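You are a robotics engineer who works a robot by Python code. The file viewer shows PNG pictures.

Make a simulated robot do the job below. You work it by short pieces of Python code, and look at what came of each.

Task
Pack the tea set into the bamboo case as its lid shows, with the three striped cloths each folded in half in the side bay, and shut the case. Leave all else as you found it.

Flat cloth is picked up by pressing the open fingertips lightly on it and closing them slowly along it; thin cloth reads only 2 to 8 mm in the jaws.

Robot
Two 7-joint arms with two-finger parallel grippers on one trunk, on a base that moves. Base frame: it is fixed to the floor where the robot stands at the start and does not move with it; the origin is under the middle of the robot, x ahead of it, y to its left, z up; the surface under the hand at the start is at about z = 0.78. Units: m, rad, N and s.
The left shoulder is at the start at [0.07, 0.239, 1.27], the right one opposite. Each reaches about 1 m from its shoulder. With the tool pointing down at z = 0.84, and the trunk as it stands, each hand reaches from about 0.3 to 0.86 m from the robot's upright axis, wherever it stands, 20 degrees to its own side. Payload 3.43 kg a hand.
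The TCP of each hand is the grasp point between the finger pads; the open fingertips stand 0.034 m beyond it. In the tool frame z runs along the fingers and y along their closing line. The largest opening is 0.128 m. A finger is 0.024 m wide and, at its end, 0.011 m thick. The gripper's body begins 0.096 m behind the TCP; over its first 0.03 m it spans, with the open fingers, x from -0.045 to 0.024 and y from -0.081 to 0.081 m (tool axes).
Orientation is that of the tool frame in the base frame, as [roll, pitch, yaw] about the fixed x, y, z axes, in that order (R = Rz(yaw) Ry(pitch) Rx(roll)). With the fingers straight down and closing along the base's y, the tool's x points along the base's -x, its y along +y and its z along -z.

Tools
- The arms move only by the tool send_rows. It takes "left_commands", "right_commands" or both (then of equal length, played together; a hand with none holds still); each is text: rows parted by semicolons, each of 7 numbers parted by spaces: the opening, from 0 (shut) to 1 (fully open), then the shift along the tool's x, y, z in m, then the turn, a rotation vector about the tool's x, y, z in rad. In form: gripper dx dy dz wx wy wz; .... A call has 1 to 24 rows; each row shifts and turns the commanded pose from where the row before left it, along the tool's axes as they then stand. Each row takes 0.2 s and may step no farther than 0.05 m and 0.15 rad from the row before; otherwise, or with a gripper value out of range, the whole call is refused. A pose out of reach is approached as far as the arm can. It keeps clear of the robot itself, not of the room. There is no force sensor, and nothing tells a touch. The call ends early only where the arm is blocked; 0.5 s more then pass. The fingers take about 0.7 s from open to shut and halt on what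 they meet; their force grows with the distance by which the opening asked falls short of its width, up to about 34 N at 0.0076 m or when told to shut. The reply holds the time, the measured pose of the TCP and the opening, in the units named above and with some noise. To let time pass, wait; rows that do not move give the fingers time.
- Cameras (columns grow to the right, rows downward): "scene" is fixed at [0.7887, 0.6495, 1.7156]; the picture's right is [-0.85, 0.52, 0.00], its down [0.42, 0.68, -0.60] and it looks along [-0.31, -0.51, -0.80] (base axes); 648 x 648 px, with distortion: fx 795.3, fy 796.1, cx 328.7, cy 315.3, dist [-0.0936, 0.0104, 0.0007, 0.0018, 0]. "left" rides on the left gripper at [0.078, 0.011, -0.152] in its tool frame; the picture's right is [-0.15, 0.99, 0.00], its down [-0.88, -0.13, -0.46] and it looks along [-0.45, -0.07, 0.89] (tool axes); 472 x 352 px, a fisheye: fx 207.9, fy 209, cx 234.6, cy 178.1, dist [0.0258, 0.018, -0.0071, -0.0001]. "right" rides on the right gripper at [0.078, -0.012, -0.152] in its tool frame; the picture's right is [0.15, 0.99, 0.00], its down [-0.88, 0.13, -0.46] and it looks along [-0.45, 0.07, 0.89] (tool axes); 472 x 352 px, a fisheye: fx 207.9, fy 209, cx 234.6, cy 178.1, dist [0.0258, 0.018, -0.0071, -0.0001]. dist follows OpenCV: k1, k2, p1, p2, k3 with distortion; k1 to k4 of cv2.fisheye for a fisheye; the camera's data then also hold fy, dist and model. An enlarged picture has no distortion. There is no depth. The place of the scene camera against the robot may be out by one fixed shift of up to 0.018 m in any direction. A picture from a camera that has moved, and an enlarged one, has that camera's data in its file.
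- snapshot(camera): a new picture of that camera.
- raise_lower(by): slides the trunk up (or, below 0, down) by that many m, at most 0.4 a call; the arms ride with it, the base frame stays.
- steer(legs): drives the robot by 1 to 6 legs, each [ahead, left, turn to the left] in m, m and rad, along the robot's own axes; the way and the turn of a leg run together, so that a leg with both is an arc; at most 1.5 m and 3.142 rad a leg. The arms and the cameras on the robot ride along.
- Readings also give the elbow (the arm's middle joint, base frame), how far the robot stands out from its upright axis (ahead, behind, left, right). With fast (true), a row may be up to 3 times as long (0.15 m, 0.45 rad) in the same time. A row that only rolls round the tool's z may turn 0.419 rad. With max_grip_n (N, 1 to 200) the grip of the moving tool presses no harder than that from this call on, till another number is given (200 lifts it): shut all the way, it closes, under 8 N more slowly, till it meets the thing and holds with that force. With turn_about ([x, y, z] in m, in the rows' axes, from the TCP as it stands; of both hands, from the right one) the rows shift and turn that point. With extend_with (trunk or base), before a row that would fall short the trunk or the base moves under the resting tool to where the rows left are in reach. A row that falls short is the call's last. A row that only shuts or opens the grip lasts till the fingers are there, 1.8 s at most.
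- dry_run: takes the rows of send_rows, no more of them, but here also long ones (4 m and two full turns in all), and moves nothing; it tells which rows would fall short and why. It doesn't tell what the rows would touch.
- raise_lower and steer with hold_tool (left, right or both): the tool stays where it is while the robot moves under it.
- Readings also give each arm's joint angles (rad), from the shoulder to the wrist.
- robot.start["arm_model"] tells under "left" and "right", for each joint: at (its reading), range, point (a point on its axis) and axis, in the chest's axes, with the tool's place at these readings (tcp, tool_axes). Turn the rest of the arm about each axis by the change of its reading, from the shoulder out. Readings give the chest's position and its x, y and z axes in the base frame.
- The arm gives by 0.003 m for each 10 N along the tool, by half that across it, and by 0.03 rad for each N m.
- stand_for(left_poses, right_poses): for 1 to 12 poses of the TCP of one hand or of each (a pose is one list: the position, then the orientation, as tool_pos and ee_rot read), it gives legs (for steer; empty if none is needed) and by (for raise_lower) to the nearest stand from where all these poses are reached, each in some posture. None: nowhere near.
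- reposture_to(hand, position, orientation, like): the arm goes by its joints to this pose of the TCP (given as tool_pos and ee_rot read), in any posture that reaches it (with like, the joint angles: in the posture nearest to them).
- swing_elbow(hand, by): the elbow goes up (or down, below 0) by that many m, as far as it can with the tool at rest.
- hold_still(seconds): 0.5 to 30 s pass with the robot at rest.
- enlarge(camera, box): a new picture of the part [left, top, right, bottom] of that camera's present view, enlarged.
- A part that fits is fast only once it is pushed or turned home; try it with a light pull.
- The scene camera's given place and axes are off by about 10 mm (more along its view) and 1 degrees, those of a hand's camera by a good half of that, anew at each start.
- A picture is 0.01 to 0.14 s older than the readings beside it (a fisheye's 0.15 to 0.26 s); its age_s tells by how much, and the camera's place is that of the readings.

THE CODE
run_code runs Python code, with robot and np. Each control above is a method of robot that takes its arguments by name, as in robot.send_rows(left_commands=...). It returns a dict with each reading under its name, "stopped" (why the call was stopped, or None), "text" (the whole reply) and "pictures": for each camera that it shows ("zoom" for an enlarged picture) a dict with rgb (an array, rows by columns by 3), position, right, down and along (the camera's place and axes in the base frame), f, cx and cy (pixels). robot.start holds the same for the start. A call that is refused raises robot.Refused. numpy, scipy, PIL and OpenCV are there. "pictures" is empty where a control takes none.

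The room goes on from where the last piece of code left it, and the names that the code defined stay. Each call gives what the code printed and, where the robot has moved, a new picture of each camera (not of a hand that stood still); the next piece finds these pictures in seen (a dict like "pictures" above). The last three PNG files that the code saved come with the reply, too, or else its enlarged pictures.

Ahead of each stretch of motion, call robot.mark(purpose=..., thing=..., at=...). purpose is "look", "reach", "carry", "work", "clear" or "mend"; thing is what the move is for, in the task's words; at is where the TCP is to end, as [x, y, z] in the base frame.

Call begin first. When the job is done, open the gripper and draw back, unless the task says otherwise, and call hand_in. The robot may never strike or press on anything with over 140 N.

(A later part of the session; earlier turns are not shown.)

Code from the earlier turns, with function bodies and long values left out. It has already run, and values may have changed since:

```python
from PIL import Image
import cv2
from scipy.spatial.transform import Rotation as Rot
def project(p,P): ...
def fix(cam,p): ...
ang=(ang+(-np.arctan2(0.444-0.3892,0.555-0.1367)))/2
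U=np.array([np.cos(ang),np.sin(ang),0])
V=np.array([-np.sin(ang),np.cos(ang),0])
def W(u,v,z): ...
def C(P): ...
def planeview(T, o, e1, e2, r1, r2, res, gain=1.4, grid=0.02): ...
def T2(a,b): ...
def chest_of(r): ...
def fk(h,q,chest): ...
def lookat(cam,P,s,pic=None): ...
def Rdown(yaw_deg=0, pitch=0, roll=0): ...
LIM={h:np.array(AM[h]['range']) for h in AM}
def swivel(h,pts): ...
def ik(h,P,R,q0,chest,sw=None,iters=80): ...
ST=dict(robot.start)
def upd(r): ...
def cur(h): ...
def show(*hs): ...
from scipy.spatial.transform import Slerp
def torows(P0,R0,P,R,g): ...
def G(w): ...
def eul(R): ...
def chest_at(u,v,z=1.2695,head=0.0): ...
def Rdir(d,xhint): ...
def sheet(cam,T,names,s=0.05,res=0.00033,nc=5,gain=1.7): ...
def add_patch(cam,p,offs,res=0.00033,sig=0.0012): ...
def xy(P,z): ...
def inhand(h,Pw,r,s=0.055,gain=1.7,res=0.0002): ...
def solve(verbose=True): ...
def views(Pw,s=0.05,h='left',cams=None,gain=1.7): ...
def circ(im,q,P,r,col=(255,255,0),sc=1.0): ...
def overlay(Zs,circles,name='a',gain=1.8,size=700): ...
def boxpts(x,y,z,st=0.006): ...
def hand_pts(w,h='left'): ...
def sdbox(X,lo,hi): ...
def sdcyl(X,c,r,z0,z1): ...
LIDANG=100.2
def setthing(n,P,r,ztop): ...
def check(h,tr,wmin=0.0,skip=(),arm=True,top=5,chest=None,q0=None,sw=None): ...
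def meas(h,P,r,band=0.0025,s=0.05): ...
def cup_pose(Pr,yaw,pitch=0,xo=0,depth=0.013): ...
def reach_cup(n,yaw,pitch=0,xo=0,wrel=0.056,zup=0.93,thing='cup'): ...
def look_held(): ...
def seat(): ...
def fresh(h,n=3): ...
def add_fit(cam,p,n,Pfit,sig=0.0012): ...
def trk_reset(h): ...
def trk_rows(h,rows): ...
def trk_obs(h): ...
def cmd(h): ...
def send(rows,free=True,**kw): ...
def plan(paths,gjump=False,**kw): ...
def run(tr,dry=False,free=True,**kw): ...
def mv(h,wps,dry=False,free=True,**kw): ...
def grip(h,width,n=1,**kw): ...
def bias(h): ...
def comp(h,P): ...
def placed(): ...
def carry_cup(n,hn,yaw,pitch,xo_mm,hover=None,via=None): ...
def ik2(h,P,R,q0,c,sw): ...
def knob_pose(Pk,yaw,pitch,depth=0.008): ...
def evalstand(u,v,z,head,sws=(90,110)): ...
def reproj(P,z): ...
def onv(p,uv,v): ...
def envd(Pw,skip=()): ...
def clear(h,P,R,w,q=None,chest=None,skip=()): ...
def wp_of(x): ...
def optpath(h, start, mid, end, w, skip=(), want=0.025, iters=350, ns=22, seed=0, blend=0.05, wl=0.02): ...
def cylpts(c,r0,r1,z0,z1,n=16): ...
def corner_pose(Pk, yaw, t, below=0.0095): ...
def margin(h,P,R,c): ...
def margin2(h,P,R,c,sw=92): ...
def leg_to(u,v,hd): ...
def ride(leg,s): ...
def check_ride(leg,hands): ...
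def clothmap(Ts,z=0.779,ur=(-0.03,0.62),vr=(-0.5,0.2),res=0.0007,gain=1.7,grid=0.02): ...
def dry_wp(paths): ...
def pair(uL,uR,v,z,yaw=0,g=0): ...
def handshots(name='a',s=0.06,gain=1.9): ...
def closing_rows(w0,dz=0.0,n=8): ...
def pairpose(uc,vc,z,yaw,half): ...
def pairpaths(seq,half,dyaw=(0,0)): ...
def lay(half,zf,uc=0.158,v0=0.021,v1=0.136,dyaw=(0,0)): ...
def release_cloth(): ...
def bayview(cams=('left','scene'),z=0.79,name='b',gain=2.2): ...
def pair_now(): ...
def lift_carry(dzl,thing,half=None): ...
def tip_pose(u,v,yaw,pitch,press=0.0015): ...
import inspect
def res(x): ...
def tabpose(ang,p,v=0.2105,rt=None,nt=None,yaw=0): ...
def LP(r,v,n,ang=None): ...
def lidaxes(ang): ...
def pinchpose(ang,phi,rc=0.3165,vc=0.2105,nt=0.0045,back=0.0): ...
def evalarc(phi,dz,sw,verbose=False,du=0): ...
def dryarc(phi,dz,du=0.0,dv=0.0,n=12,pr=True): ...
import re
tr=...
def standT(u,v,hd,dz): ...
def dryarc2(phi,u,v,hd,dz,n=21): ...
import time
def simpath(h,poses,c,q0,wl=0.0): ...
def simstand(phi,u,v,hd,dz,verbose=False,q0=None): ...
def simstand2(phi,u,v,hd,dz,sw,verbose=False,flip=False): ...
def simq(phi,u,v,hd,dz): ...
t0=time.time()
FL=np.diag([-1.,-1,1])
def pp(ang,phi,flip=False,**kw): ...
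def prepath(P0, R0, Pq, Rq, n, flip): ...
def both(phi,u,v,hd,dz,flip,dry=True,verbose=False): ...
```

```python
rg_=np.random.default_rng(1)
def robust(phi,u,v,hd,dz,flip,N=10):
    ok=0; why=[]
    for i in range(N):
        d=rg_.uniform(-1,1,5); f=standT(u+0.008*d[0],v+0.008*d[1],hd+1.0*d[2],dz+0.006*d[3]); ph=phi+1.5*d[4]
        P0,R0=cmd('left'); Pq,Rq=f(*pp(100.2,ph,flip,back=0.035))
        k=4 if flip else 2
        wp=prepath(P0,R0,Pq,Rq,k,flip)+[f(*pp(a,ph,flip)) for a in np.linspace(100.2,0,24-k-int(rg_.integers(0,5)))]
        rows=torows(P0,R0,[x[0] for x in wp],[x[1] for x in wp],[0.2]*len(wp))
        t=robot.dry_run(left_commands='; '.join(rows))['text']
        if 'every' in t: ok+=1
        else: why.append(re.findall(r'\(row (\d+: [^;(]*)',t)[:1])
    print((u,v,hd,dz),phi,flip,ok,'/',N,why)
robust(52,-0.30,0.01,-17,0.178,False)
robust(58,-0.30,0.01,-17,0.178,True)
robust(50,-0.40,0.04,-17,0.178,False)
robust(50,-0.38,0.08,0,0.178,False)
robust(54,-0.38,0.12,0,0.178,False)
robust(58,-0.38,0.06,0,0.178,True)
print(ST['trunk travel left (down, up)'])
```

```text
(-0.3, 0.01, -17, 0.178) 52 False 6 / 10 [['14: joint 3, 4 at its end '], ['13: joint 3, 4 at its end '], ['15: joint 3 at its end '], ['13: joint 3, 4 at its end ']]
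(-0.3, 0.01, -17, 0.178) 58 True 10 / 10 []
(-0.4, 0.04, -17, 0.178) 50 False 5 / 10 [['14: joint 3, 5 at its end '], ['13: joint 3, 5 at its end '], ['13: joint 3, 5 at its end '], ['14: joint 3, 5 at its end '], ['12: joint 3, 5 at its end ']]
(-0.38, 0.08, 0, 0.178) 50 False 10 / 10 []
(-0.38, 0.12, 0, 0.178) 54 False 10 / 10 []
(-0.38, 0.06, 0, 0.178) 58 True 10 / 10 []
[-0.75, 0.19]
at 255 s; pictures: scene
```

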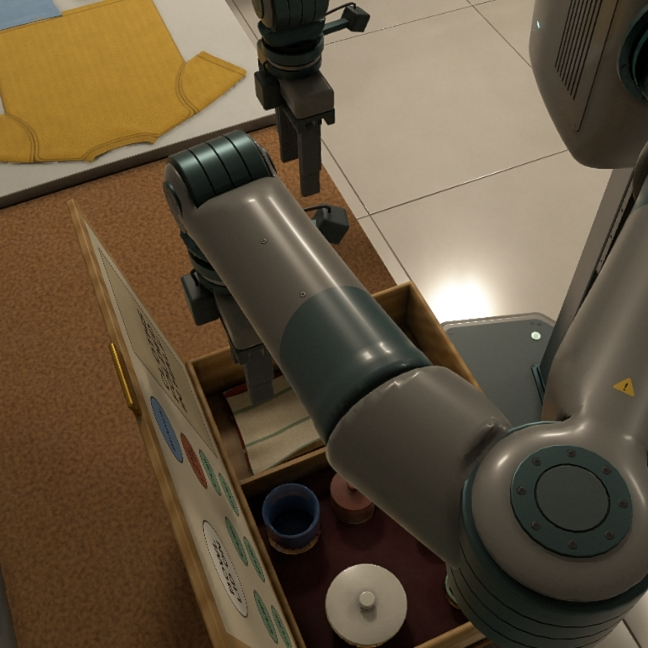

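```python
for phi in (50,55,59): robust(phi,-0.39,0.13,0,0.178,False,N=6)
both(56,-0.39,0.13,0,0.178,False,verbose=True)
leg=leg_to(-0.39,0.13,0); print(leg)
p=seen['scene']; im=p['rgb'].copy(); Tq=fix('scene',p)
for (u,v),col in (((-0.30,0.01),(0,255,0)),((-0.39,0.13),(255,0,0))):
    pts=np.array([W(u+0.32*np.cos(a),v+0.32*np.sin(a),0.0) for a in np.linspace(0,2*np.pi,60)])
    cv2.polylines(im,[project(Tq,pts).astype(np.int32)],True,col,1)
Image.fromarray(im).save('b.png')
```

```text
(-0.39, 0.13, 0, 0.178) 50 False 6 / 6 []
(-0.39, 0.13, 0, 0.178) 55 False 6 / 6 []
(-0.39, 0.13, 0, 0.178) 59 False 6 / 6 []
(-0.39, 0.13, 0, 0.178) 56 err 0.000 margin 0.00(j5) j6 0.01 j2 0.52 step 0.33 | every row is in reach
    [ 1.37  0.4  -1.44  0.76 -0.74  1.32 -1.31] sw 96
    [ 1.34  0.68 -1.46  1.38 -0.86  0.95 -1.22] sw 94
    [ 1.31  0.85 -1.52  1.77 -1.06  0.65 -1.17] sw 91
    [ 1.31  0.97 -1.67  2.05 -1.44  0.35 -1.01] sw 84
    [ 1.04  1.04 -1.57  2.23 -2.27  0.27 -0.54] sw 86
    [ 0.53  1.04 -1.26  2.28 -2.76  0.26 -0.51] sw 91
    [ 0.08  0.94 -0.97  2.18 -2.86  0.1  -0.87] sw 98
    [-0.09  0.83 -0.92  1.97 -2.86 -0.19 -1.21] sw 98
    [-0.08  0.72 -1.01  1.65 -2.86 -0.53 -1.45] sw 96
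[-0.10710381247814868, 0.10565487417615121, 0.2989914079307921]
at 255 s; pictures: scene, b.png
```

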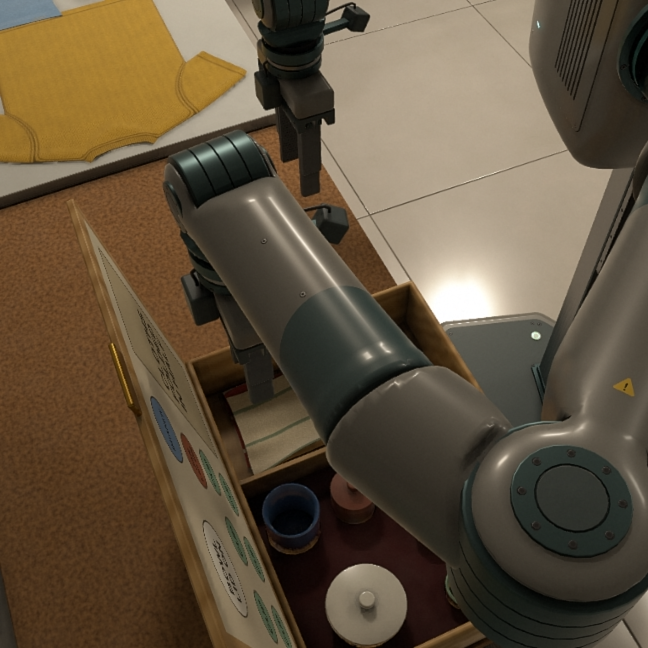

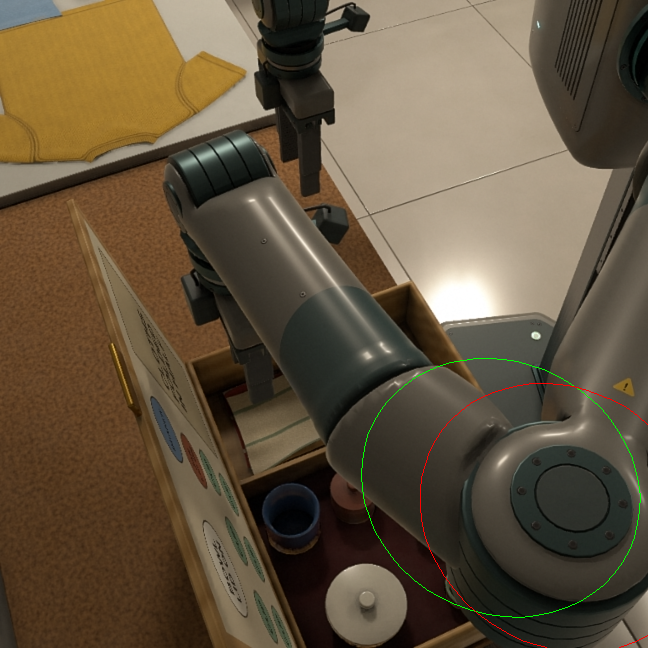

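```python
leg=leg_to(-0.38,0.125,0)
check_ride(leg,{h:(cur(h)[0],cur(h)[1],ST[h+'_joint angles'],ST[h+'_opening']) for h in ('left','right')})
PG=pp(100.2,55)[0]
robot.mark(purpose='reach',thing='lid of the bamboo case',at=PG.tolist())
r=upd(robot.raise_lower(by=0.178)); print(r['stopped'])
if not r['stopped']:
    r=upd(robot.steer(legs=[leg])); print(r['stopped'])
for h in ('left','right'): trk_reset(h)
show(); print(C(np.r_[ST['robot x, y, heading'][:2],0]), np.degrees(ST['robot x, y, heading'][2]-ang), ST['trunk travel left (down, up)'])
```

```text
left ends [0.12  0.41  1.041] [(52, ('body', 'lid')), (60, ('wrist', 'lid')), (62, ('body', 'tab')), (64, ('tip', 'lid'))]
right ends [0.044 0.077 0.99 ] [(87, ('tip', 'right wall')), (88, ('tip', 'near wall')), (115, ('tip', 'divider')), (131, ('finger', 'right wall'))]
None
None
left uvz [0.1223 0.4076 1.2181] yaw 16.9 p 0.1 r 0.1 open 0.0403 q [1.648, 0.99, -1.665, 2.155, -1.555, 1.52, -1.686] elbow [-0.05  0.7   1.47] sw 87
right uvz [0.0446 0.0749 1.1678] yaw 17.1 p 0.0 r -0.1 open 0.059 q [1.543, 0.41, -1.695, 2.246, -1.681, 1.48, -1.595] elbow [ 0.1  -0.26  1.44] sw 86
t 259.7 chest [0.0357, 0.3084, 1.455] base [0.0312, 0.3083, -0.128]
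[-0.3765713  0.1225245  0.       ] 0.057788068815978845 [-0.935, 0.005]
at 260 s; pictures: scene, right, left
```

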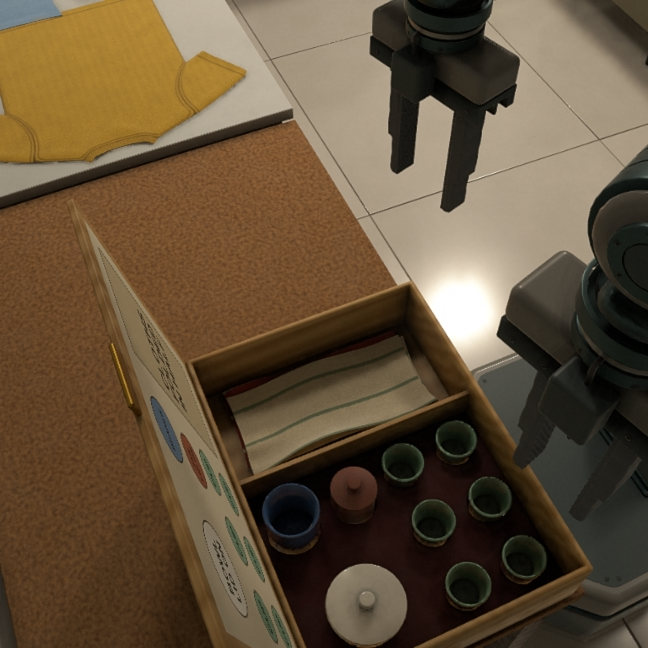

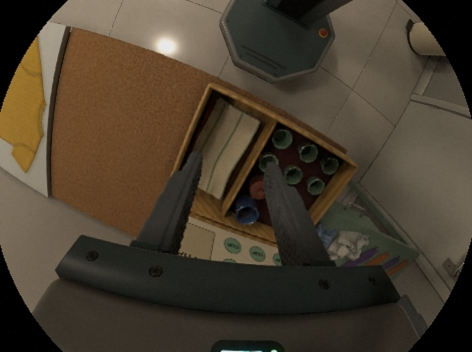

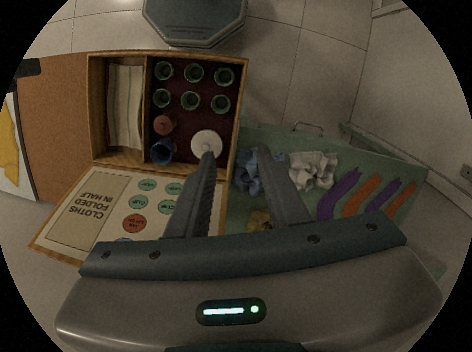

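```python
a=robot.enlarge(camera='scene',box=[200,270,460,530])['pictures']['zoom']['rgb']
b=robot.enlarge(camera='scene',box=[250,380,590,648])['pictures']['zoom']['rgb']
b=cv2.resize(b,(int(b.shape[1]*a.shape[0]/b.shape[0]),a.shape[0]))
Image.fromarray(np.clip(np.hstack([a,b])*1.8,0,255).astype(np.uint8)).save('b.png')
# clearance model: lid and tab as now measured
src=inspect.getsource(envd).replace("(0.316,0.421,0.010))","(0.314,0.421,0.009))").replace("(0.31,0.175,0),(0.34,0.246,0.010)","(0.31,0.1805,0.002),(0.334,0.2405,0.007)")
exec(src,globals())
PHI=55; WT=0.045
Pq,Rq=pp(100.2,PHI,back=0.04)
P0,R0=cmd('left'); sl=Slerp([0,1],Rot.from_matrix([R0,Rq]))
tr=plan({'left':[(W(0.30,0.33,1.27),sl([0.8]).as_matrix()[0],G(WT),0.08),(Pq,Rq,G(WT),0)],
         'right':[(W(0.0,-0.16,1.12),Rdown(0),G(0.06),0)]},vmax=0.04,wmax=0.14)
check('left',tr,sw=92); check('right',tr,sw=86); t=run(tr,dry=True); print(C(Pq))
```

```text
Traceback (most recent call last):
  File "code129", line 11, in <module>
    tr=plan({'left':[(W(0.30,0.33,1.27),sl([0.8]).as_matrix()[0],G(WT),0.08),(Pq,Rq,G(WT),0)],
  File "code44", line 30, in plan
    ix=timing(list(Ds.values()),**kw)
  File "code17", line 34, in timing
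    c=np.maximum(c,np.maximum(np.linalg.norm(np.diff(P,axis=0),axis=1)/vmax,(R[:-1].inv()*R[1:]).magnitude()/wmax))
ValueError: operands could not be broadcast together with shapes (400,) (200,)
at 260 s; pictures: b.png
```

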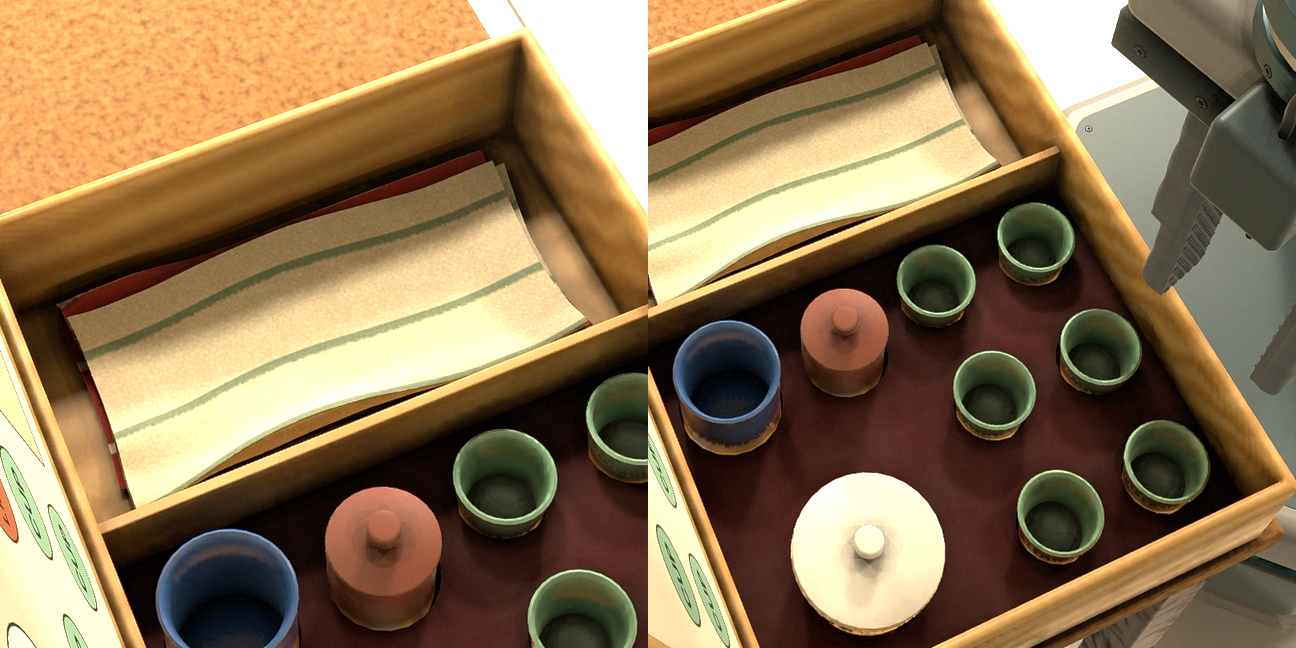

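```python
tr=plan({'left':[(W(0.31,0.325,1.275),sl([0.8]).as_matrix()[0],G(WT),0.08),(Pq,Rq,G(WT),0)],
         'right':[(W(0.01,-0.11,1.13),Rdown(4),G(0.06),0.05),(W(0.0,-0.16,1.12),Rdown(0),G(0.06),0)]},vmax=0.04,wmax=0.14)
check('left',tr,sw=92); check('right',tr,sw=86); t=run(tr,dry=True); print(C(Pq)); print(np.round([C(p) for p in tr['left'][0]],3).tolist())
# clearances along the arc
def arccheck(phi,**kw):
    global LIDANG
    best={}; a0=LIDANG
    for a in np.linspace(100.2,0,21):
        LIDANG=a; P,R=pp(a,phi,**kw)
        for k,d in clear('left',P,R,0.005 if a>0 else 0.03,skip=('tab',)).items():
            if k not in best or d<best[k][0]: best[k]=(d,a)
    LIDANG=a0
    print('; '.join('%s-%s %.1f mm @%.0f'%(k[0],k[1],v[0]*1000,v[1]) for k,v in sorted(best.items(),key=lambda x:x[1][0])[:8]))
arccheck(PHI)
```

```text
left 15 rows; ik err 0.000; tip-tab 16.3 mm @13; tip-lid 31.4 mm @13; finger-tab 50.4 mm @14; finger-lid 55.2 mm @14; body-lid 71.7 mm @14
right 15 rows; ik err 0.000; tip-right wall 236.2 mm @9; tip-near wall 236.4 mm @9; finger-right wall 278.1 mm @9; finger-near wall 278.2 mm @9; body-lid 286.1 mm @0
dry 15 rows: every row is in reach
[0.38399884 0.25873433 1.23262564]
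[[0.129, 0.405, 1.22], [0.141, 0.399, 1.224], [0.16, 0.391, 1.23], [0.18, 0.382, 1.235], [0.199, 0.374, 1.241], [0.219, 0.365, 1.247], [0.238, 0.357, 1.253], [0.257, 0.348, 1.258], [0.276, 0.338, 1.261], [0.294, 0.328, 1.262], [0.316, 0.314, 1.261], [0.345, 0.293, 1.253], [0.365, 0.276, 1.244], [0.378, 0.265, 1.236], [0.384, 0.259, 1.233]]
tip-lid 4.0 mm @80; tip-near wall 4.0 mm @0; finger-lid 29.2 mm @80; finger-near wall 29.2 mm @0; tip-divider 29.7 mm @0; tip-in_hF 31.5 mm @0; tip-foam 44.2 mm @0; finger-foam 47.9 mm @0
at 260 s; pictures: scene
```

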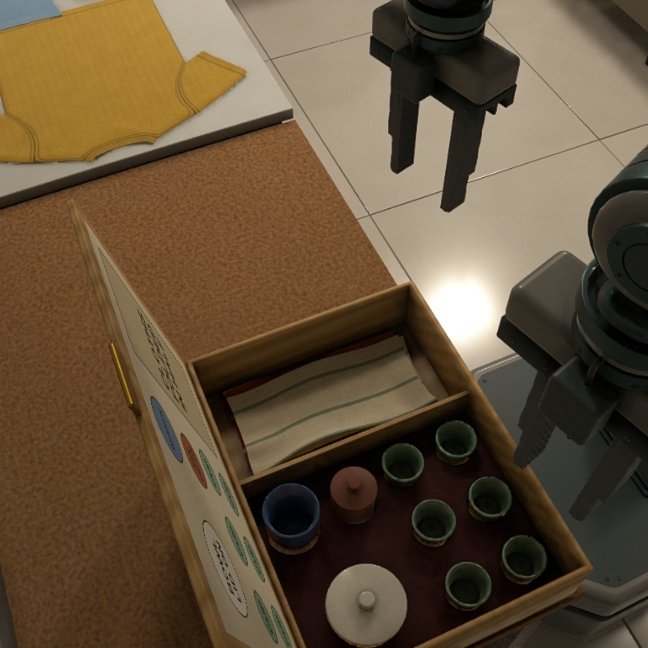

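```python
robot.mark(purpose='reach',thing='lid of the bamboo case',at=pp(100.2,PHI)[0].tolist())
run(tr); show(); print(bias('left'))
def tabwire(im,T,ang=None,sc=1.0,d=(0,0,0)):
    E=[]
    for r0,r1,v0,v1,n0,n1,col in ((0.314,0.334,0.1805,0.2405,0.002,0.007,(0,255,255)),(0,0.314,0,0.421,0,0.009,(255,0,255))):
        c=np.array([[LP(r+d[0],v+d[1],n+d[2],ang) for n in (n0,n1)] for r in (r0,r1) for v in (v0,v1)]).reshape(8,3)
        for i in range(8):
            for j in range(i):
                if bin(i^j).count('1')==1:
                    L=c[i]+np.linspace(0,1,40)[:,None]*(c[j]-c[i]); z=(L-np.array(T['position']))@np.array(T['along'])
                    L=L[z>0.03]
                    if len(L)>1: cv2.polylines(im,[np.clip(project(T,L)*sc*16,-1e6,1e6).astype(np.int32)],False,col,1,cv2.LINE_AA,4)
def tabshots(ang=None,s=0.055,cams=('left','scene'),gain=1.8,wire=True):
    ims=[]; TT={}
    for cam in cams:
        T=fix(cam,lookat(cam,LP(0.324,0.2105,0.0045,ang),s)); TT[cam]=T; sc=700/T['rgb'].shape[0]
        im=cv2.resize(np.clip(T['rgb']*float(gain),0,255).astype(np.uint8),None,fx=sc,fy=sc,interpolation=cv2.INTER_CUBIC)
        if wire: tabwire(im,T,ang,sc)
        ims.append(im)
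    Image.fromarray(np.hstack(ims)).save('b.png'); return TT
TT=tabshots()
```

```text
left uvz [0.3828 0.2607 1.2337] yaw 104.3 p 53.7 r -17.5 open 0.0455 q [1.403, 0.508, -1.44, 0.876, -0.749, 1.34, -1.267] elbow [0.08 0.54 1.39] sw 96
right uvz [-0.0014 -0.1585  1.1205] yaw 0.1 p 0.1 r -0.2 open 0.059 q [1.463, 1.093, -1.815, 2.485, -1.876, 1.403, -1.716] elbow [-0.08 -0.48  1.42] sw 81
t 264.2 chest [0.0347, 0.308, 1.4551] base [0.0312, 0.3083, -0.128]
[ 0.0005759  -0.00092054 -0.00046164]
at 264 s; pictures: scene, right, left, b.png
```

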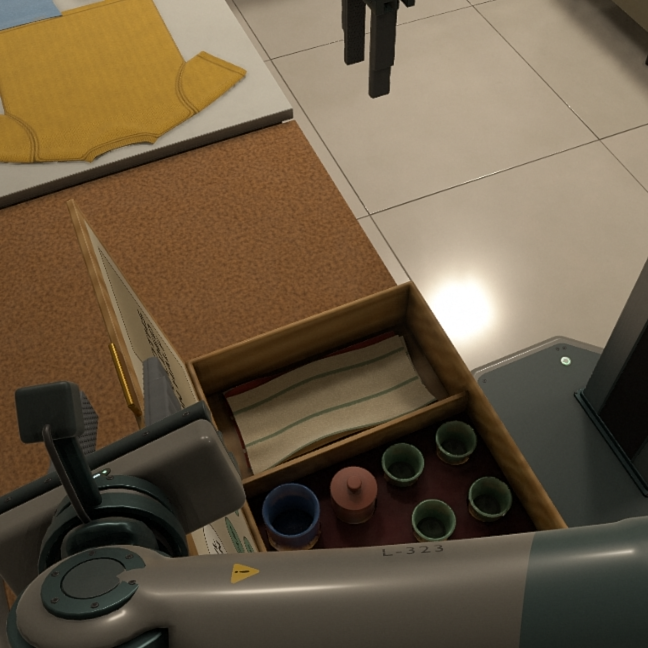

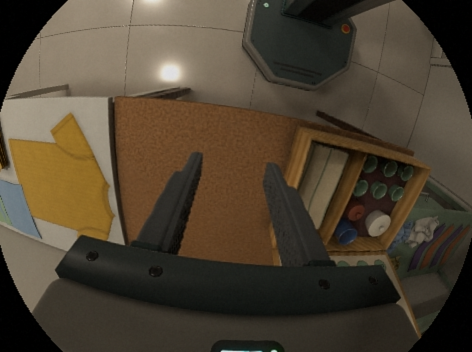

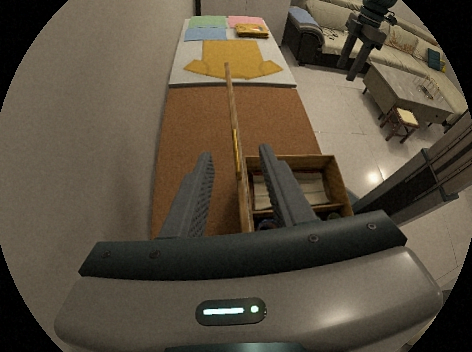

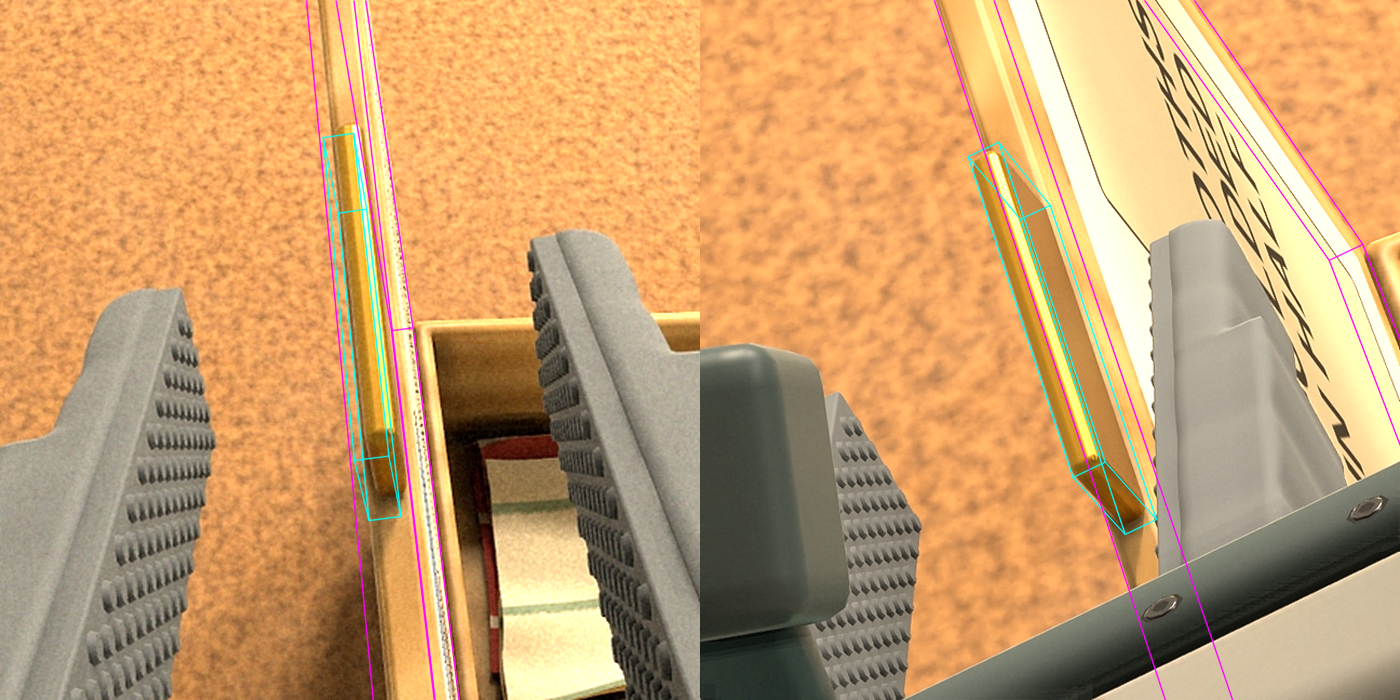

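```python
def linew(im,T,A,B,col,sc):
    L=A+np.linspace(0,1,30)[:,None]*(B-A); z=(L-np.array(T['position']))@np.array(T['along']); L=L[z>0.03]
    if len(L)>1: cv2.polylines(im,[np.clip(project(T,L)*sc*16,-1e6,1e6).astype(np.int32)],False,col,1,cv2.LINE_AA,4)
def casewire(im,T,sc):
    for (u0,u1,v0,v1) in ((0,0.314,0,0.421),(0.008,0.306,0.008,0.413)):
        c=[W(u0,v0,0.869),W(u1,v0,0.869),W(u1,v1,0.869),W(u0,v1,0.869)]
        for i in range(4): linew(im,T,c[i],c[(i+1)%4],(0,255,0),sc)
def fingwire(im,T,sc,h='left'):
    P,R=cur(h); w=ST[h+'_opening']/2
    for sgn in (1,-1):
        c=[P+R@np.array([x,sgn*w,z]) for x,z in ((0.012,-0.01),(0.012,0.034),(-0.012,0.034),(-0.012,-0.01))]
        for i in range(3): linew(im,T,c[i],c[i+1],(255,0,0),sc)
def shot(cam,P,s,size=560,gain=1.8,ang=None):
    T=fix(cam,lookat(cam,P,s)); sc=size/max(T['rgb'].shape[:2])
    im=cv2.resize(np.clip(T['rgb']*float(gain),0,255).astype(np.uint8),None,fx=sc,fy=sc,interpolation=cv2.INTER_CUBIC)
    tabwire(im,T,ang,sc); casewire(im,T,sc); fingwire(im,T,sc)
    o=np.zeros((size,size,3),np.uint8); o[:min(size,im.shape[0]),:min(size,im.shape[1])]=im[:size,:size]; return o
r1=np.hstack([shot('left',LP(0.33,0.21,0),0.05),shot('left',W(0.16,0,0.869),0.2),shot('left',LP(0.314,0,0),0.06)])
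r2=np.hstack([shot('scene',LP(0.34,0.22,0),0.06),shot('right',W(0.16,0.2,0.869),0.25),shot('scene',LP(0.314,0,0),0.06)])
Image.fromarray(np.vstack([r1,r2])).save('b.png')
```

```text
at 264 s; pictures: b.png
```

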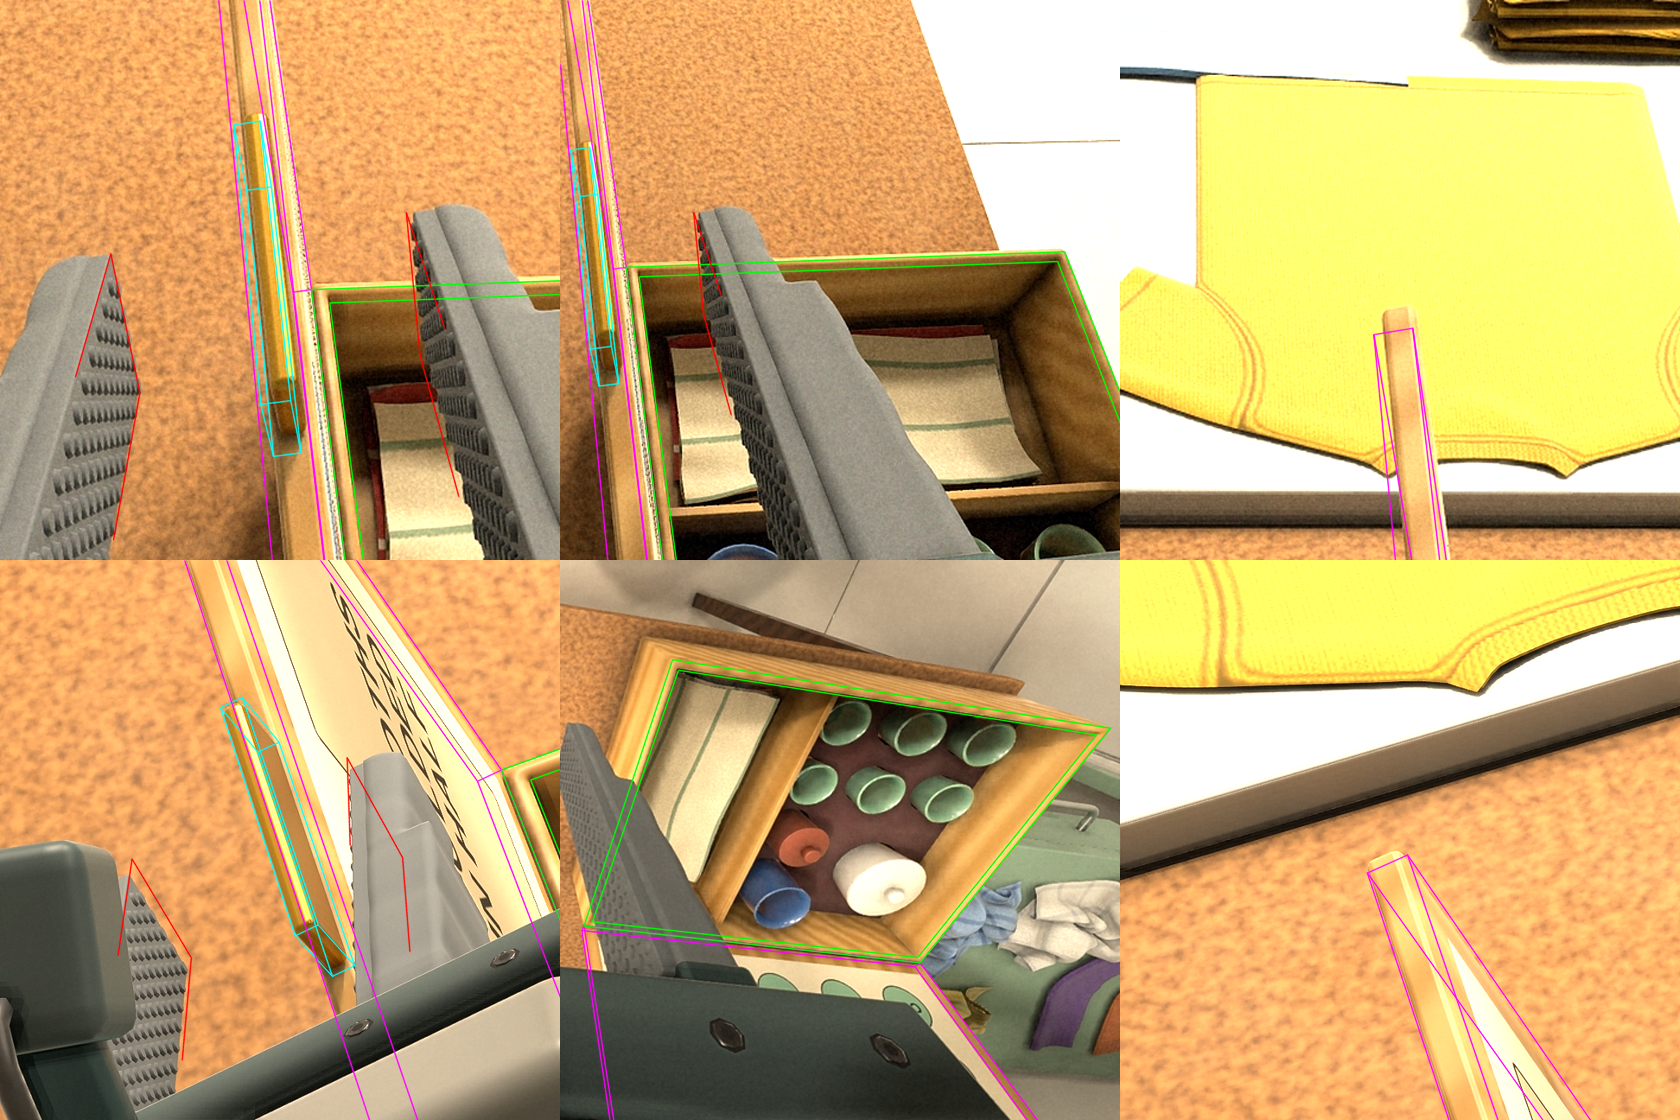

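```python
HINGE=(0.313,0.8707)
PG,RG=pp(100.2,PHI,nt=0.004,vc=0.203)
tr=plan({'left':[(PG,RG,G(0.024),0)]},vmax=0.016,v0=0.5,v1=0.3)
check('left',tr,sw=96)
def arc_tr(a0,a1,n,ease=(1,1),nt0=0.0045,g=0.0):
    s=np.linspace(0,1,2001)
    v=np.minimum(1,np.minimum(np.sqrt(0.04+s/0.12) if ease[0] else 1,np.sqrt(0.01+(1-s)/0.3) if ease[1] else 1))*np.ones_like(s)
    T=np.r_[0,np.cumsum(1/v[1:])]; x=np.interp(np.arange(1,n+1)/n*T[-1],T,s)
    A=a0+(a1-a0)*x; PR=[pp(a,PHI,vc=0.203) for a in A]
    return A,{'left':(np.array([p[0] for p in PR]),np.array([p[1] for p in PR]),np.full(n,g))}
A,ta=arc_tr(100.2,0,23)
full={'left':tuple(np.concatenate([x[-1:],y]) for x,y in zip(tr['left'],ta['left']))}
if 'every' in run(full,dry=True):
    robot.mark(purpose='reach',thing='lid of the bamboo case',at=PG.tolist())
    run(tr); show()
    Image.fromarray(np.hstack([shot('left',LP(0.325,0.21,0.004),0.05,700),shot('scene',LP(0.33,0.21,0.004),0.06,700)])).save('b.png')
```

```text
left 5 rows; ik err 0.000; tip-lid 8.1 mm @4; tip-tab 9.0 mm @4; finger-tab 12.9 mm @4; finger-lid 30.1 mm @4; body-lid 48.7 mm @4
dry 24 rows: every row is in reach
left uvz [0.3778 0.2248 1.2118] yaw 104.2 p 53.7 r -17.4 open 0.0244 q [1.37, 0.476, -1.442, 0.918, -0.768, 1.265, -1.246] elbow [0.08 0.53 1.38] sw 96
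right uvz [-0.0014 -0.1587  1.1204] yaw -0.0 p 0.1 r -0.2 open 0.059 q [1.463, 1.093, -1.815, 2.485, -1.876, 1.403, -1.716] elbow [-0.08 -0.48  1.42] sw 81
t 266.0 chest [0.0347, 0.3078, 1.4551] base [0.0312, 0.3083, -0.128]
at 266 s; pictures: scene, left, b.png
```

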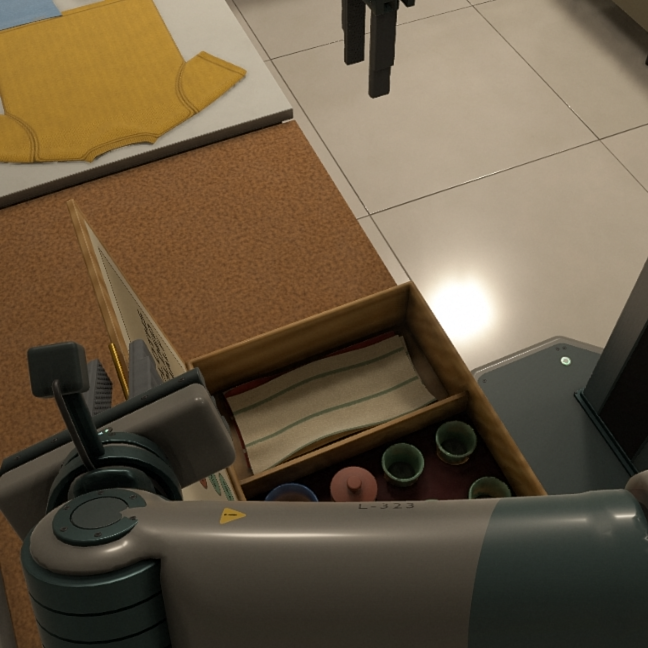

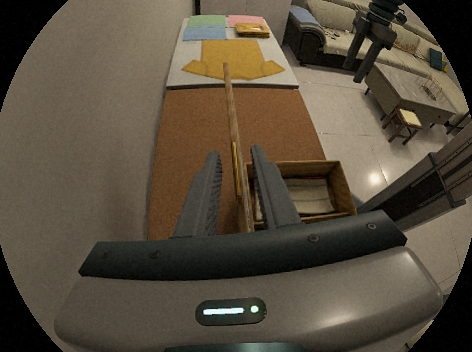

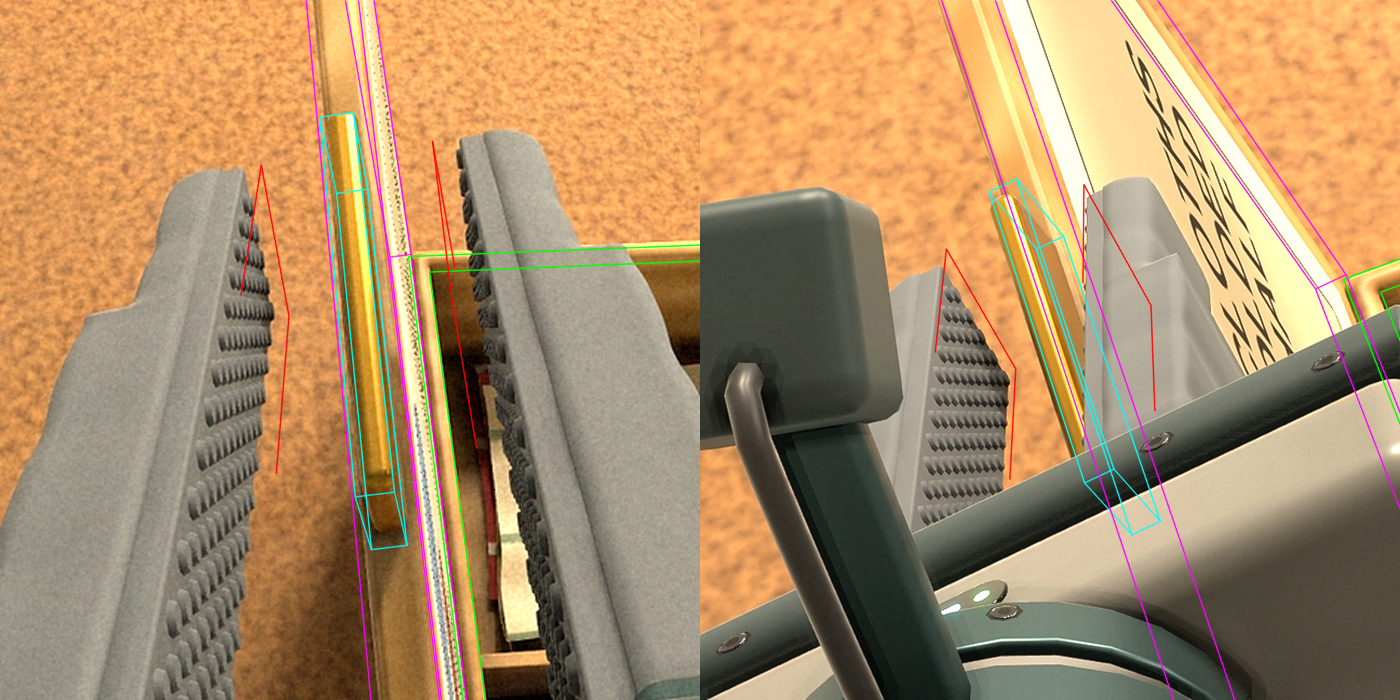

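```python
robot.mark(purpose='work',thing='lid of the bamboo case',at=pp(0,PHI,vc=0.203)[0].tolist())
send({'left':['0 0 0 0 0 0 0']},free=False,max_grip_n=15); show(); print(bias('left'))
Image.fromarray(np.hstack([shot('left',LP(0.325,0.21,0.004),0.05,700),shot('scene',LP(0.33,0.21,0.004),0.06,700)])).save('b.png')
for n in (18,21,24):
    A,ta=arc_tr(100.2,0,n); run(ta,dry=True)
print(A.round(1))
```

```text
left uvz [0.3775 0.2252 1.2116] yaw 104.1 p 53.8 r -17.2 open 0.0078 q [1.368, 0.478, -1.442, 0.922, -0.768, 1.264, -1.246] elbow [0.08 0.53 1.38] sw 96
right uvz [-0.0014 -0.1586  1.1204] yaw -0.0 p 0.1 r -0.2 open 0.059 q [1.463, 1.093, -1.815, 2.485, -1.876, 1.403, -1.714] elbow [-0.08 -0.48  1.42] sw 81
t 267.5 chest [0.0348, 0.3079, 1.4551] base [0.0312, 0.3084, -0.128]
[ 0.00059601 -0.00084627  0.00020347]
dry 18 rows: every row is in reach
dry 21 rows: every row is in reach
dry 24 rows: every row is in reach
[98.4 95.4 91.1 85.7 80.2 74.7 69.2 63.7 58.2 52.6 47.1 41.6 36.1 30.6
 25.2 20.4 16.1 12.3  9.   6.2  3.9  2.1  0.8  0. ]
at 268 s; pictures: scene, left, b.png
```

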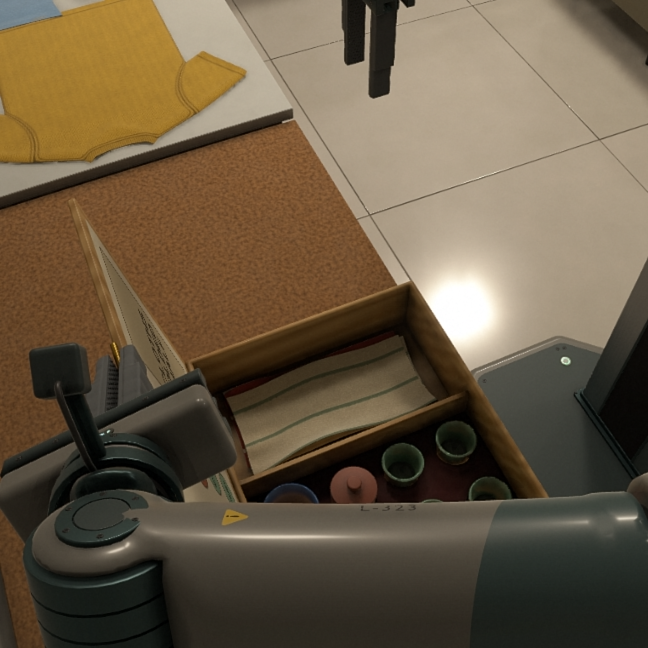

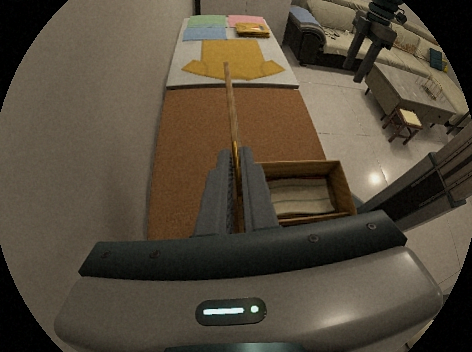

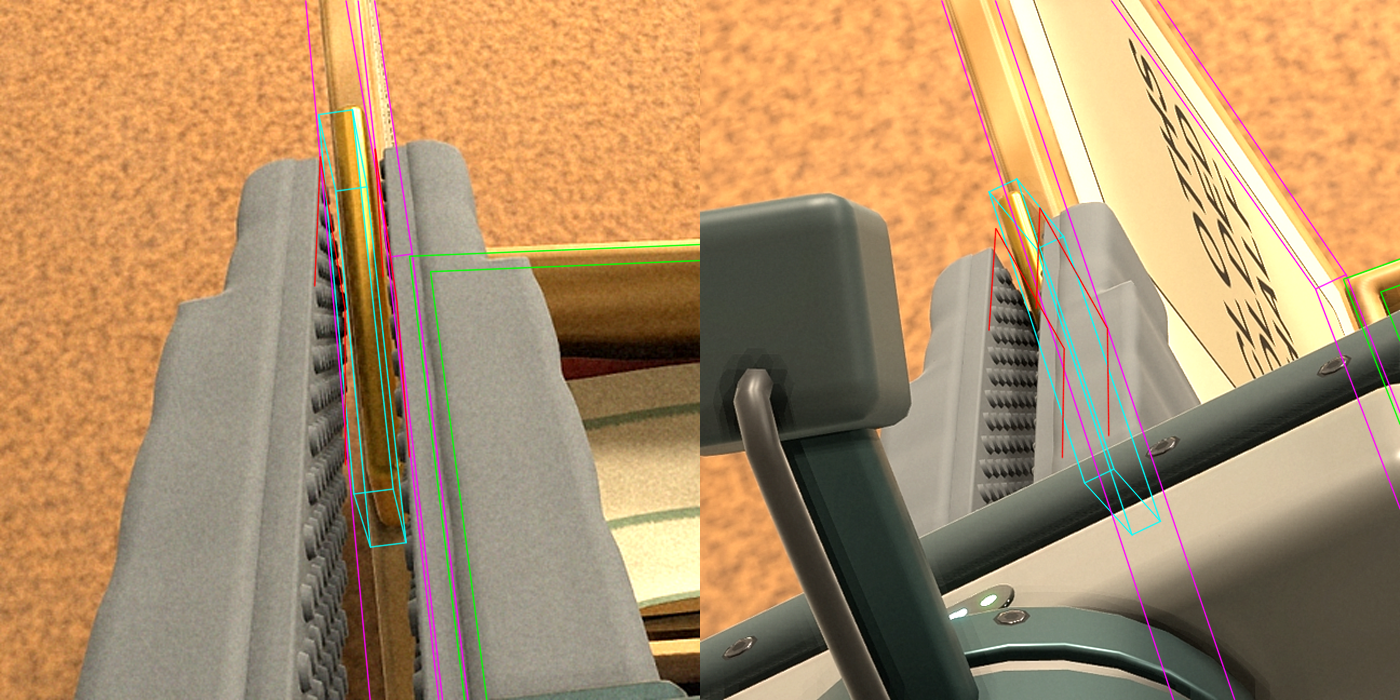

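```python
r=robot.snapshot(camera='left'); print(r['text'][:600])
def raw(cam,P,s,size=800,gain=1.8):
    T=fix(cam,lookat(cam,P,s)); sc=size/max(T['rgb'].shape[:2])
    im=cv2.resize(np.clip(T['rgb']*float(gain),0,255).astype(np.uint8),None,fx=sc,fy=sc,interpolation=cv2.INTER_CUBIC)
    o=np.zeros((size,size,3),np.uint8); o[:min(size,im.shape[0]),:min(size,im.shape[1])]=im[:size,:size]; return o,T,sc
a,Ta,sa=raw('left',LP(0.325,0.21,0.004),0.032); b,Tb,sb=raw('scene',LP(0.33,0.205,0.004),0.035)
Image.fromarray(np.hstack([a,b])).save('b.png')
```

```text
taken
at 268 s; pictures: b.png
```

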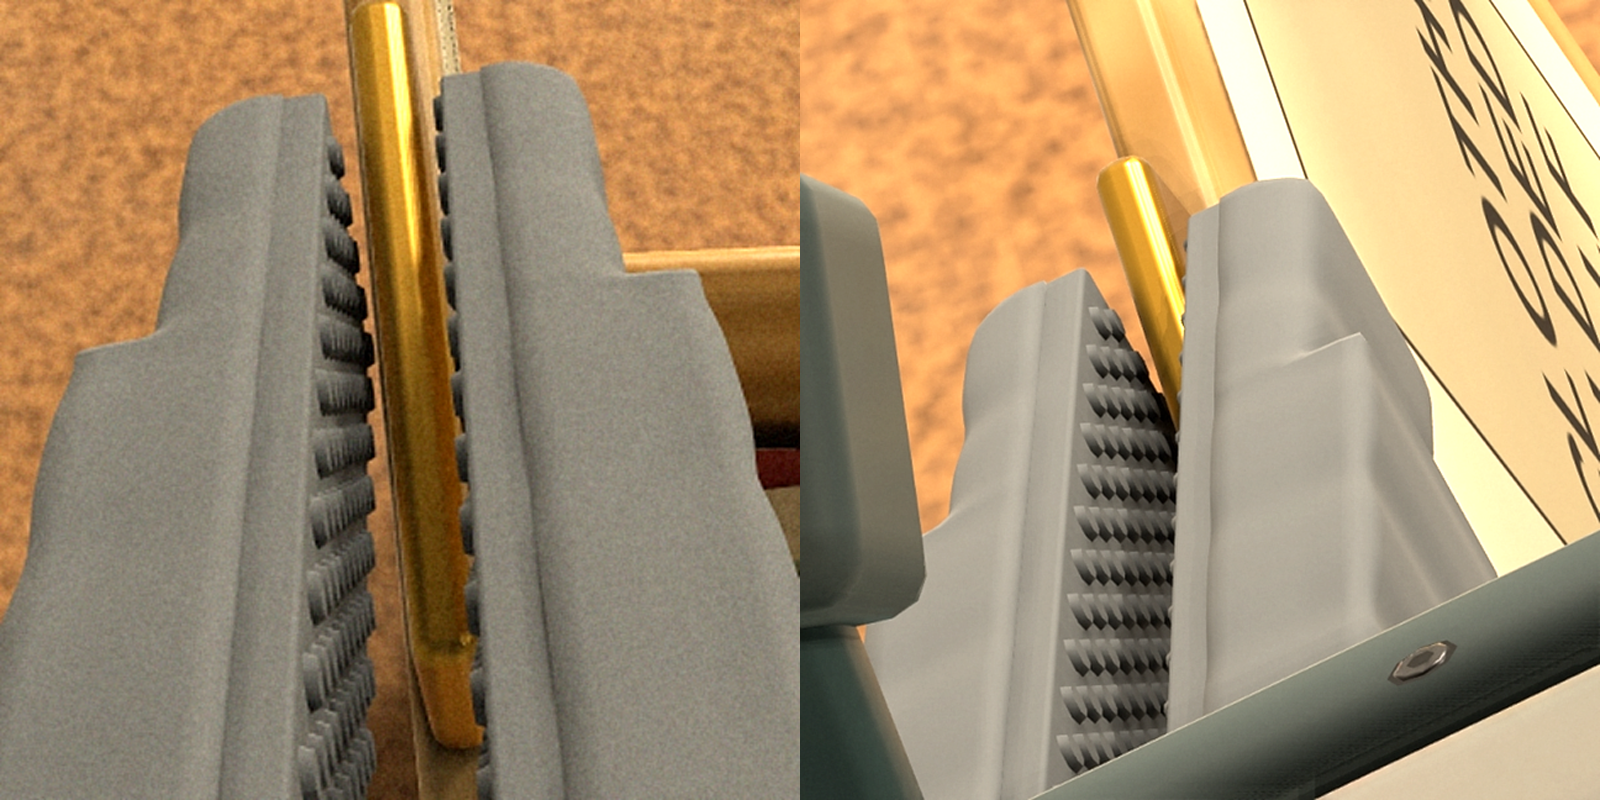

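```python
HT=HINGE; HINGE=(0.314,0.869); LIDANG=99.95
def crop(cam,P,half=0.008,res=0.00005,gain=1.8):
    # view on the plane through P across the ray; up = in the v-z plane
    T=fix(cam,lookat(cam,P,0.03 if cam=='scene' else 0.025*np.linalg.norm(P-cur('left')[0]+0.15*cur('left')[1][:,2])/0.2)); d=P-np.array(T['position']); L=np.linalg.norm(d); d/=L
    e1=np.cross(d,U); e1/=np.linalg.norm(e1); e1*=np.sign(e1[2]); e2=np.cross(e1,d)
    im=planeview([T],P,e1,e2,(-half,half),(-half,half),res,gain=gain,grid=0)
    n=im.shape[0]
    for k in range(-8,9,2):
        y=int(n/2-k*0.001/res); cv2.line(im,(0,y),(20 if k else n,y),(0,255,255),1)
    print(cam,C(P).round(3),'dist %.3f'%L,'up',np.round([e1@V,e1[2]],3)); return im
pts=[LP(0.314,0,0.004),LP(0.334,0.1805,0.004),LP(0.314,0.2405,0.004),W(0.10,0,0.869)]
r1=np.hstack([crop('left',P) for P in pts]); r2=np.hstack([crop('scene',P) for P in pts])
Image.fromarray(np.vstack([r1,r2])).save('b.png'); HINGE=HT
```

```text
left [0.372 0.    1.178] dist 0.359 up [-0.513  0.858]
left [0.376 0.18  1.197] dist 0.208 up [-0.791  0.612]
left [0.372 0.241 1.178] dist 0.197 up [-0.94   0.342]
left [0.1   0.    0.869] dist 0.651 up [-0.848  0.53 ]
scene [0.372 0.    1.178] dist 0.758 up [-0.683  0.731]
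scene [0.376 0.18  1.197] dist 0.623 up [-0.8  0.6]
scene [0.372 0.241 1.178] dist 0.605 up [-0.855  0.518]
scene [0.1   0.    0.869] dist 1.027 up [-0.831  0.557]
at 268 s; pictures: b.png
```

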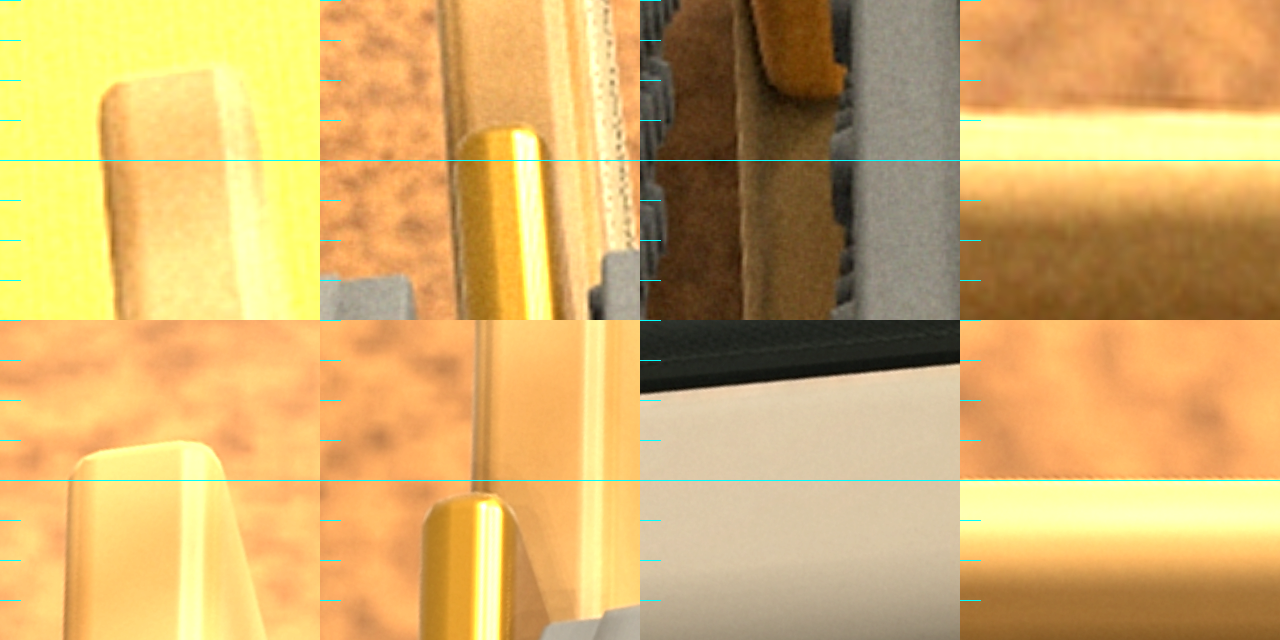

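```python
HINGE=(0.314,0.872); RC=0.3205; NTB=0.003; VC=0.203
def pq(a,**kw): 
    k=dict(rc=RC,vc=VC,nt=NTB); k.update(kw); return pp(a,PHI,**k)
print(C(cmd('left')[0]),C(pq(100.2)[0]),C(pq(99.8)[0]))
PR=[pq(99.7,rc=RC-0.002),pq(99.0),pq(98.0),pq(98.0)]
tr={'left':(np.array([p[0] for p in PR]),np.array([p[1] for p in PR]),np.zeros(4))}
robot.mark(purpose='work',thing='lid of the bamboo case',at=pq(0)[0].tolist())
run(tr,free=False,max_grip_n=3); show(); print(bias('left'))
LIDANG=98
a,Ta,sa=raw('left',LP(0.325,0.21,0.004),0.032); b,Tb,sb=raw('scene',LP(0.33,0.205,0.004),0.035)
Image.fromarray(np.hstack([a,b])).save('b.png')
```

```text
[0.37818714 0.2244255  1.21180347] [0.37890239 0.22396825 1.2157713 ] [0.37650086 0.22396825 1.21621602]
left uvz [0.3653 0.2248 1.2139] yaw 101.2 p 53.6 r -13.7 open 0.0078 q [1.382, 0.534, -1.477, 1.051, -0.773, 1.183, -1.223] elbow [0.07 0.55 1.39] sw 94
right uvz [-5.0000e-04 -1.5820e-01  1.1204e+00] yaw -0.0 p 0.2 r -0.2 open 0.059 q [1.463, 1.093, -1.815, 2.489, -1.876, 1.405, -1.714] elbow [-0.08 -0.48  1.42] sw 81
t 268.7 chest [0.0367, 0.308, 1.4552] base [0.0311, 0.3084, -0.128]
[ 0.0002163  -0.00089399  0.00411329]
at 269 s; pictures: scene, left, b.png
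```

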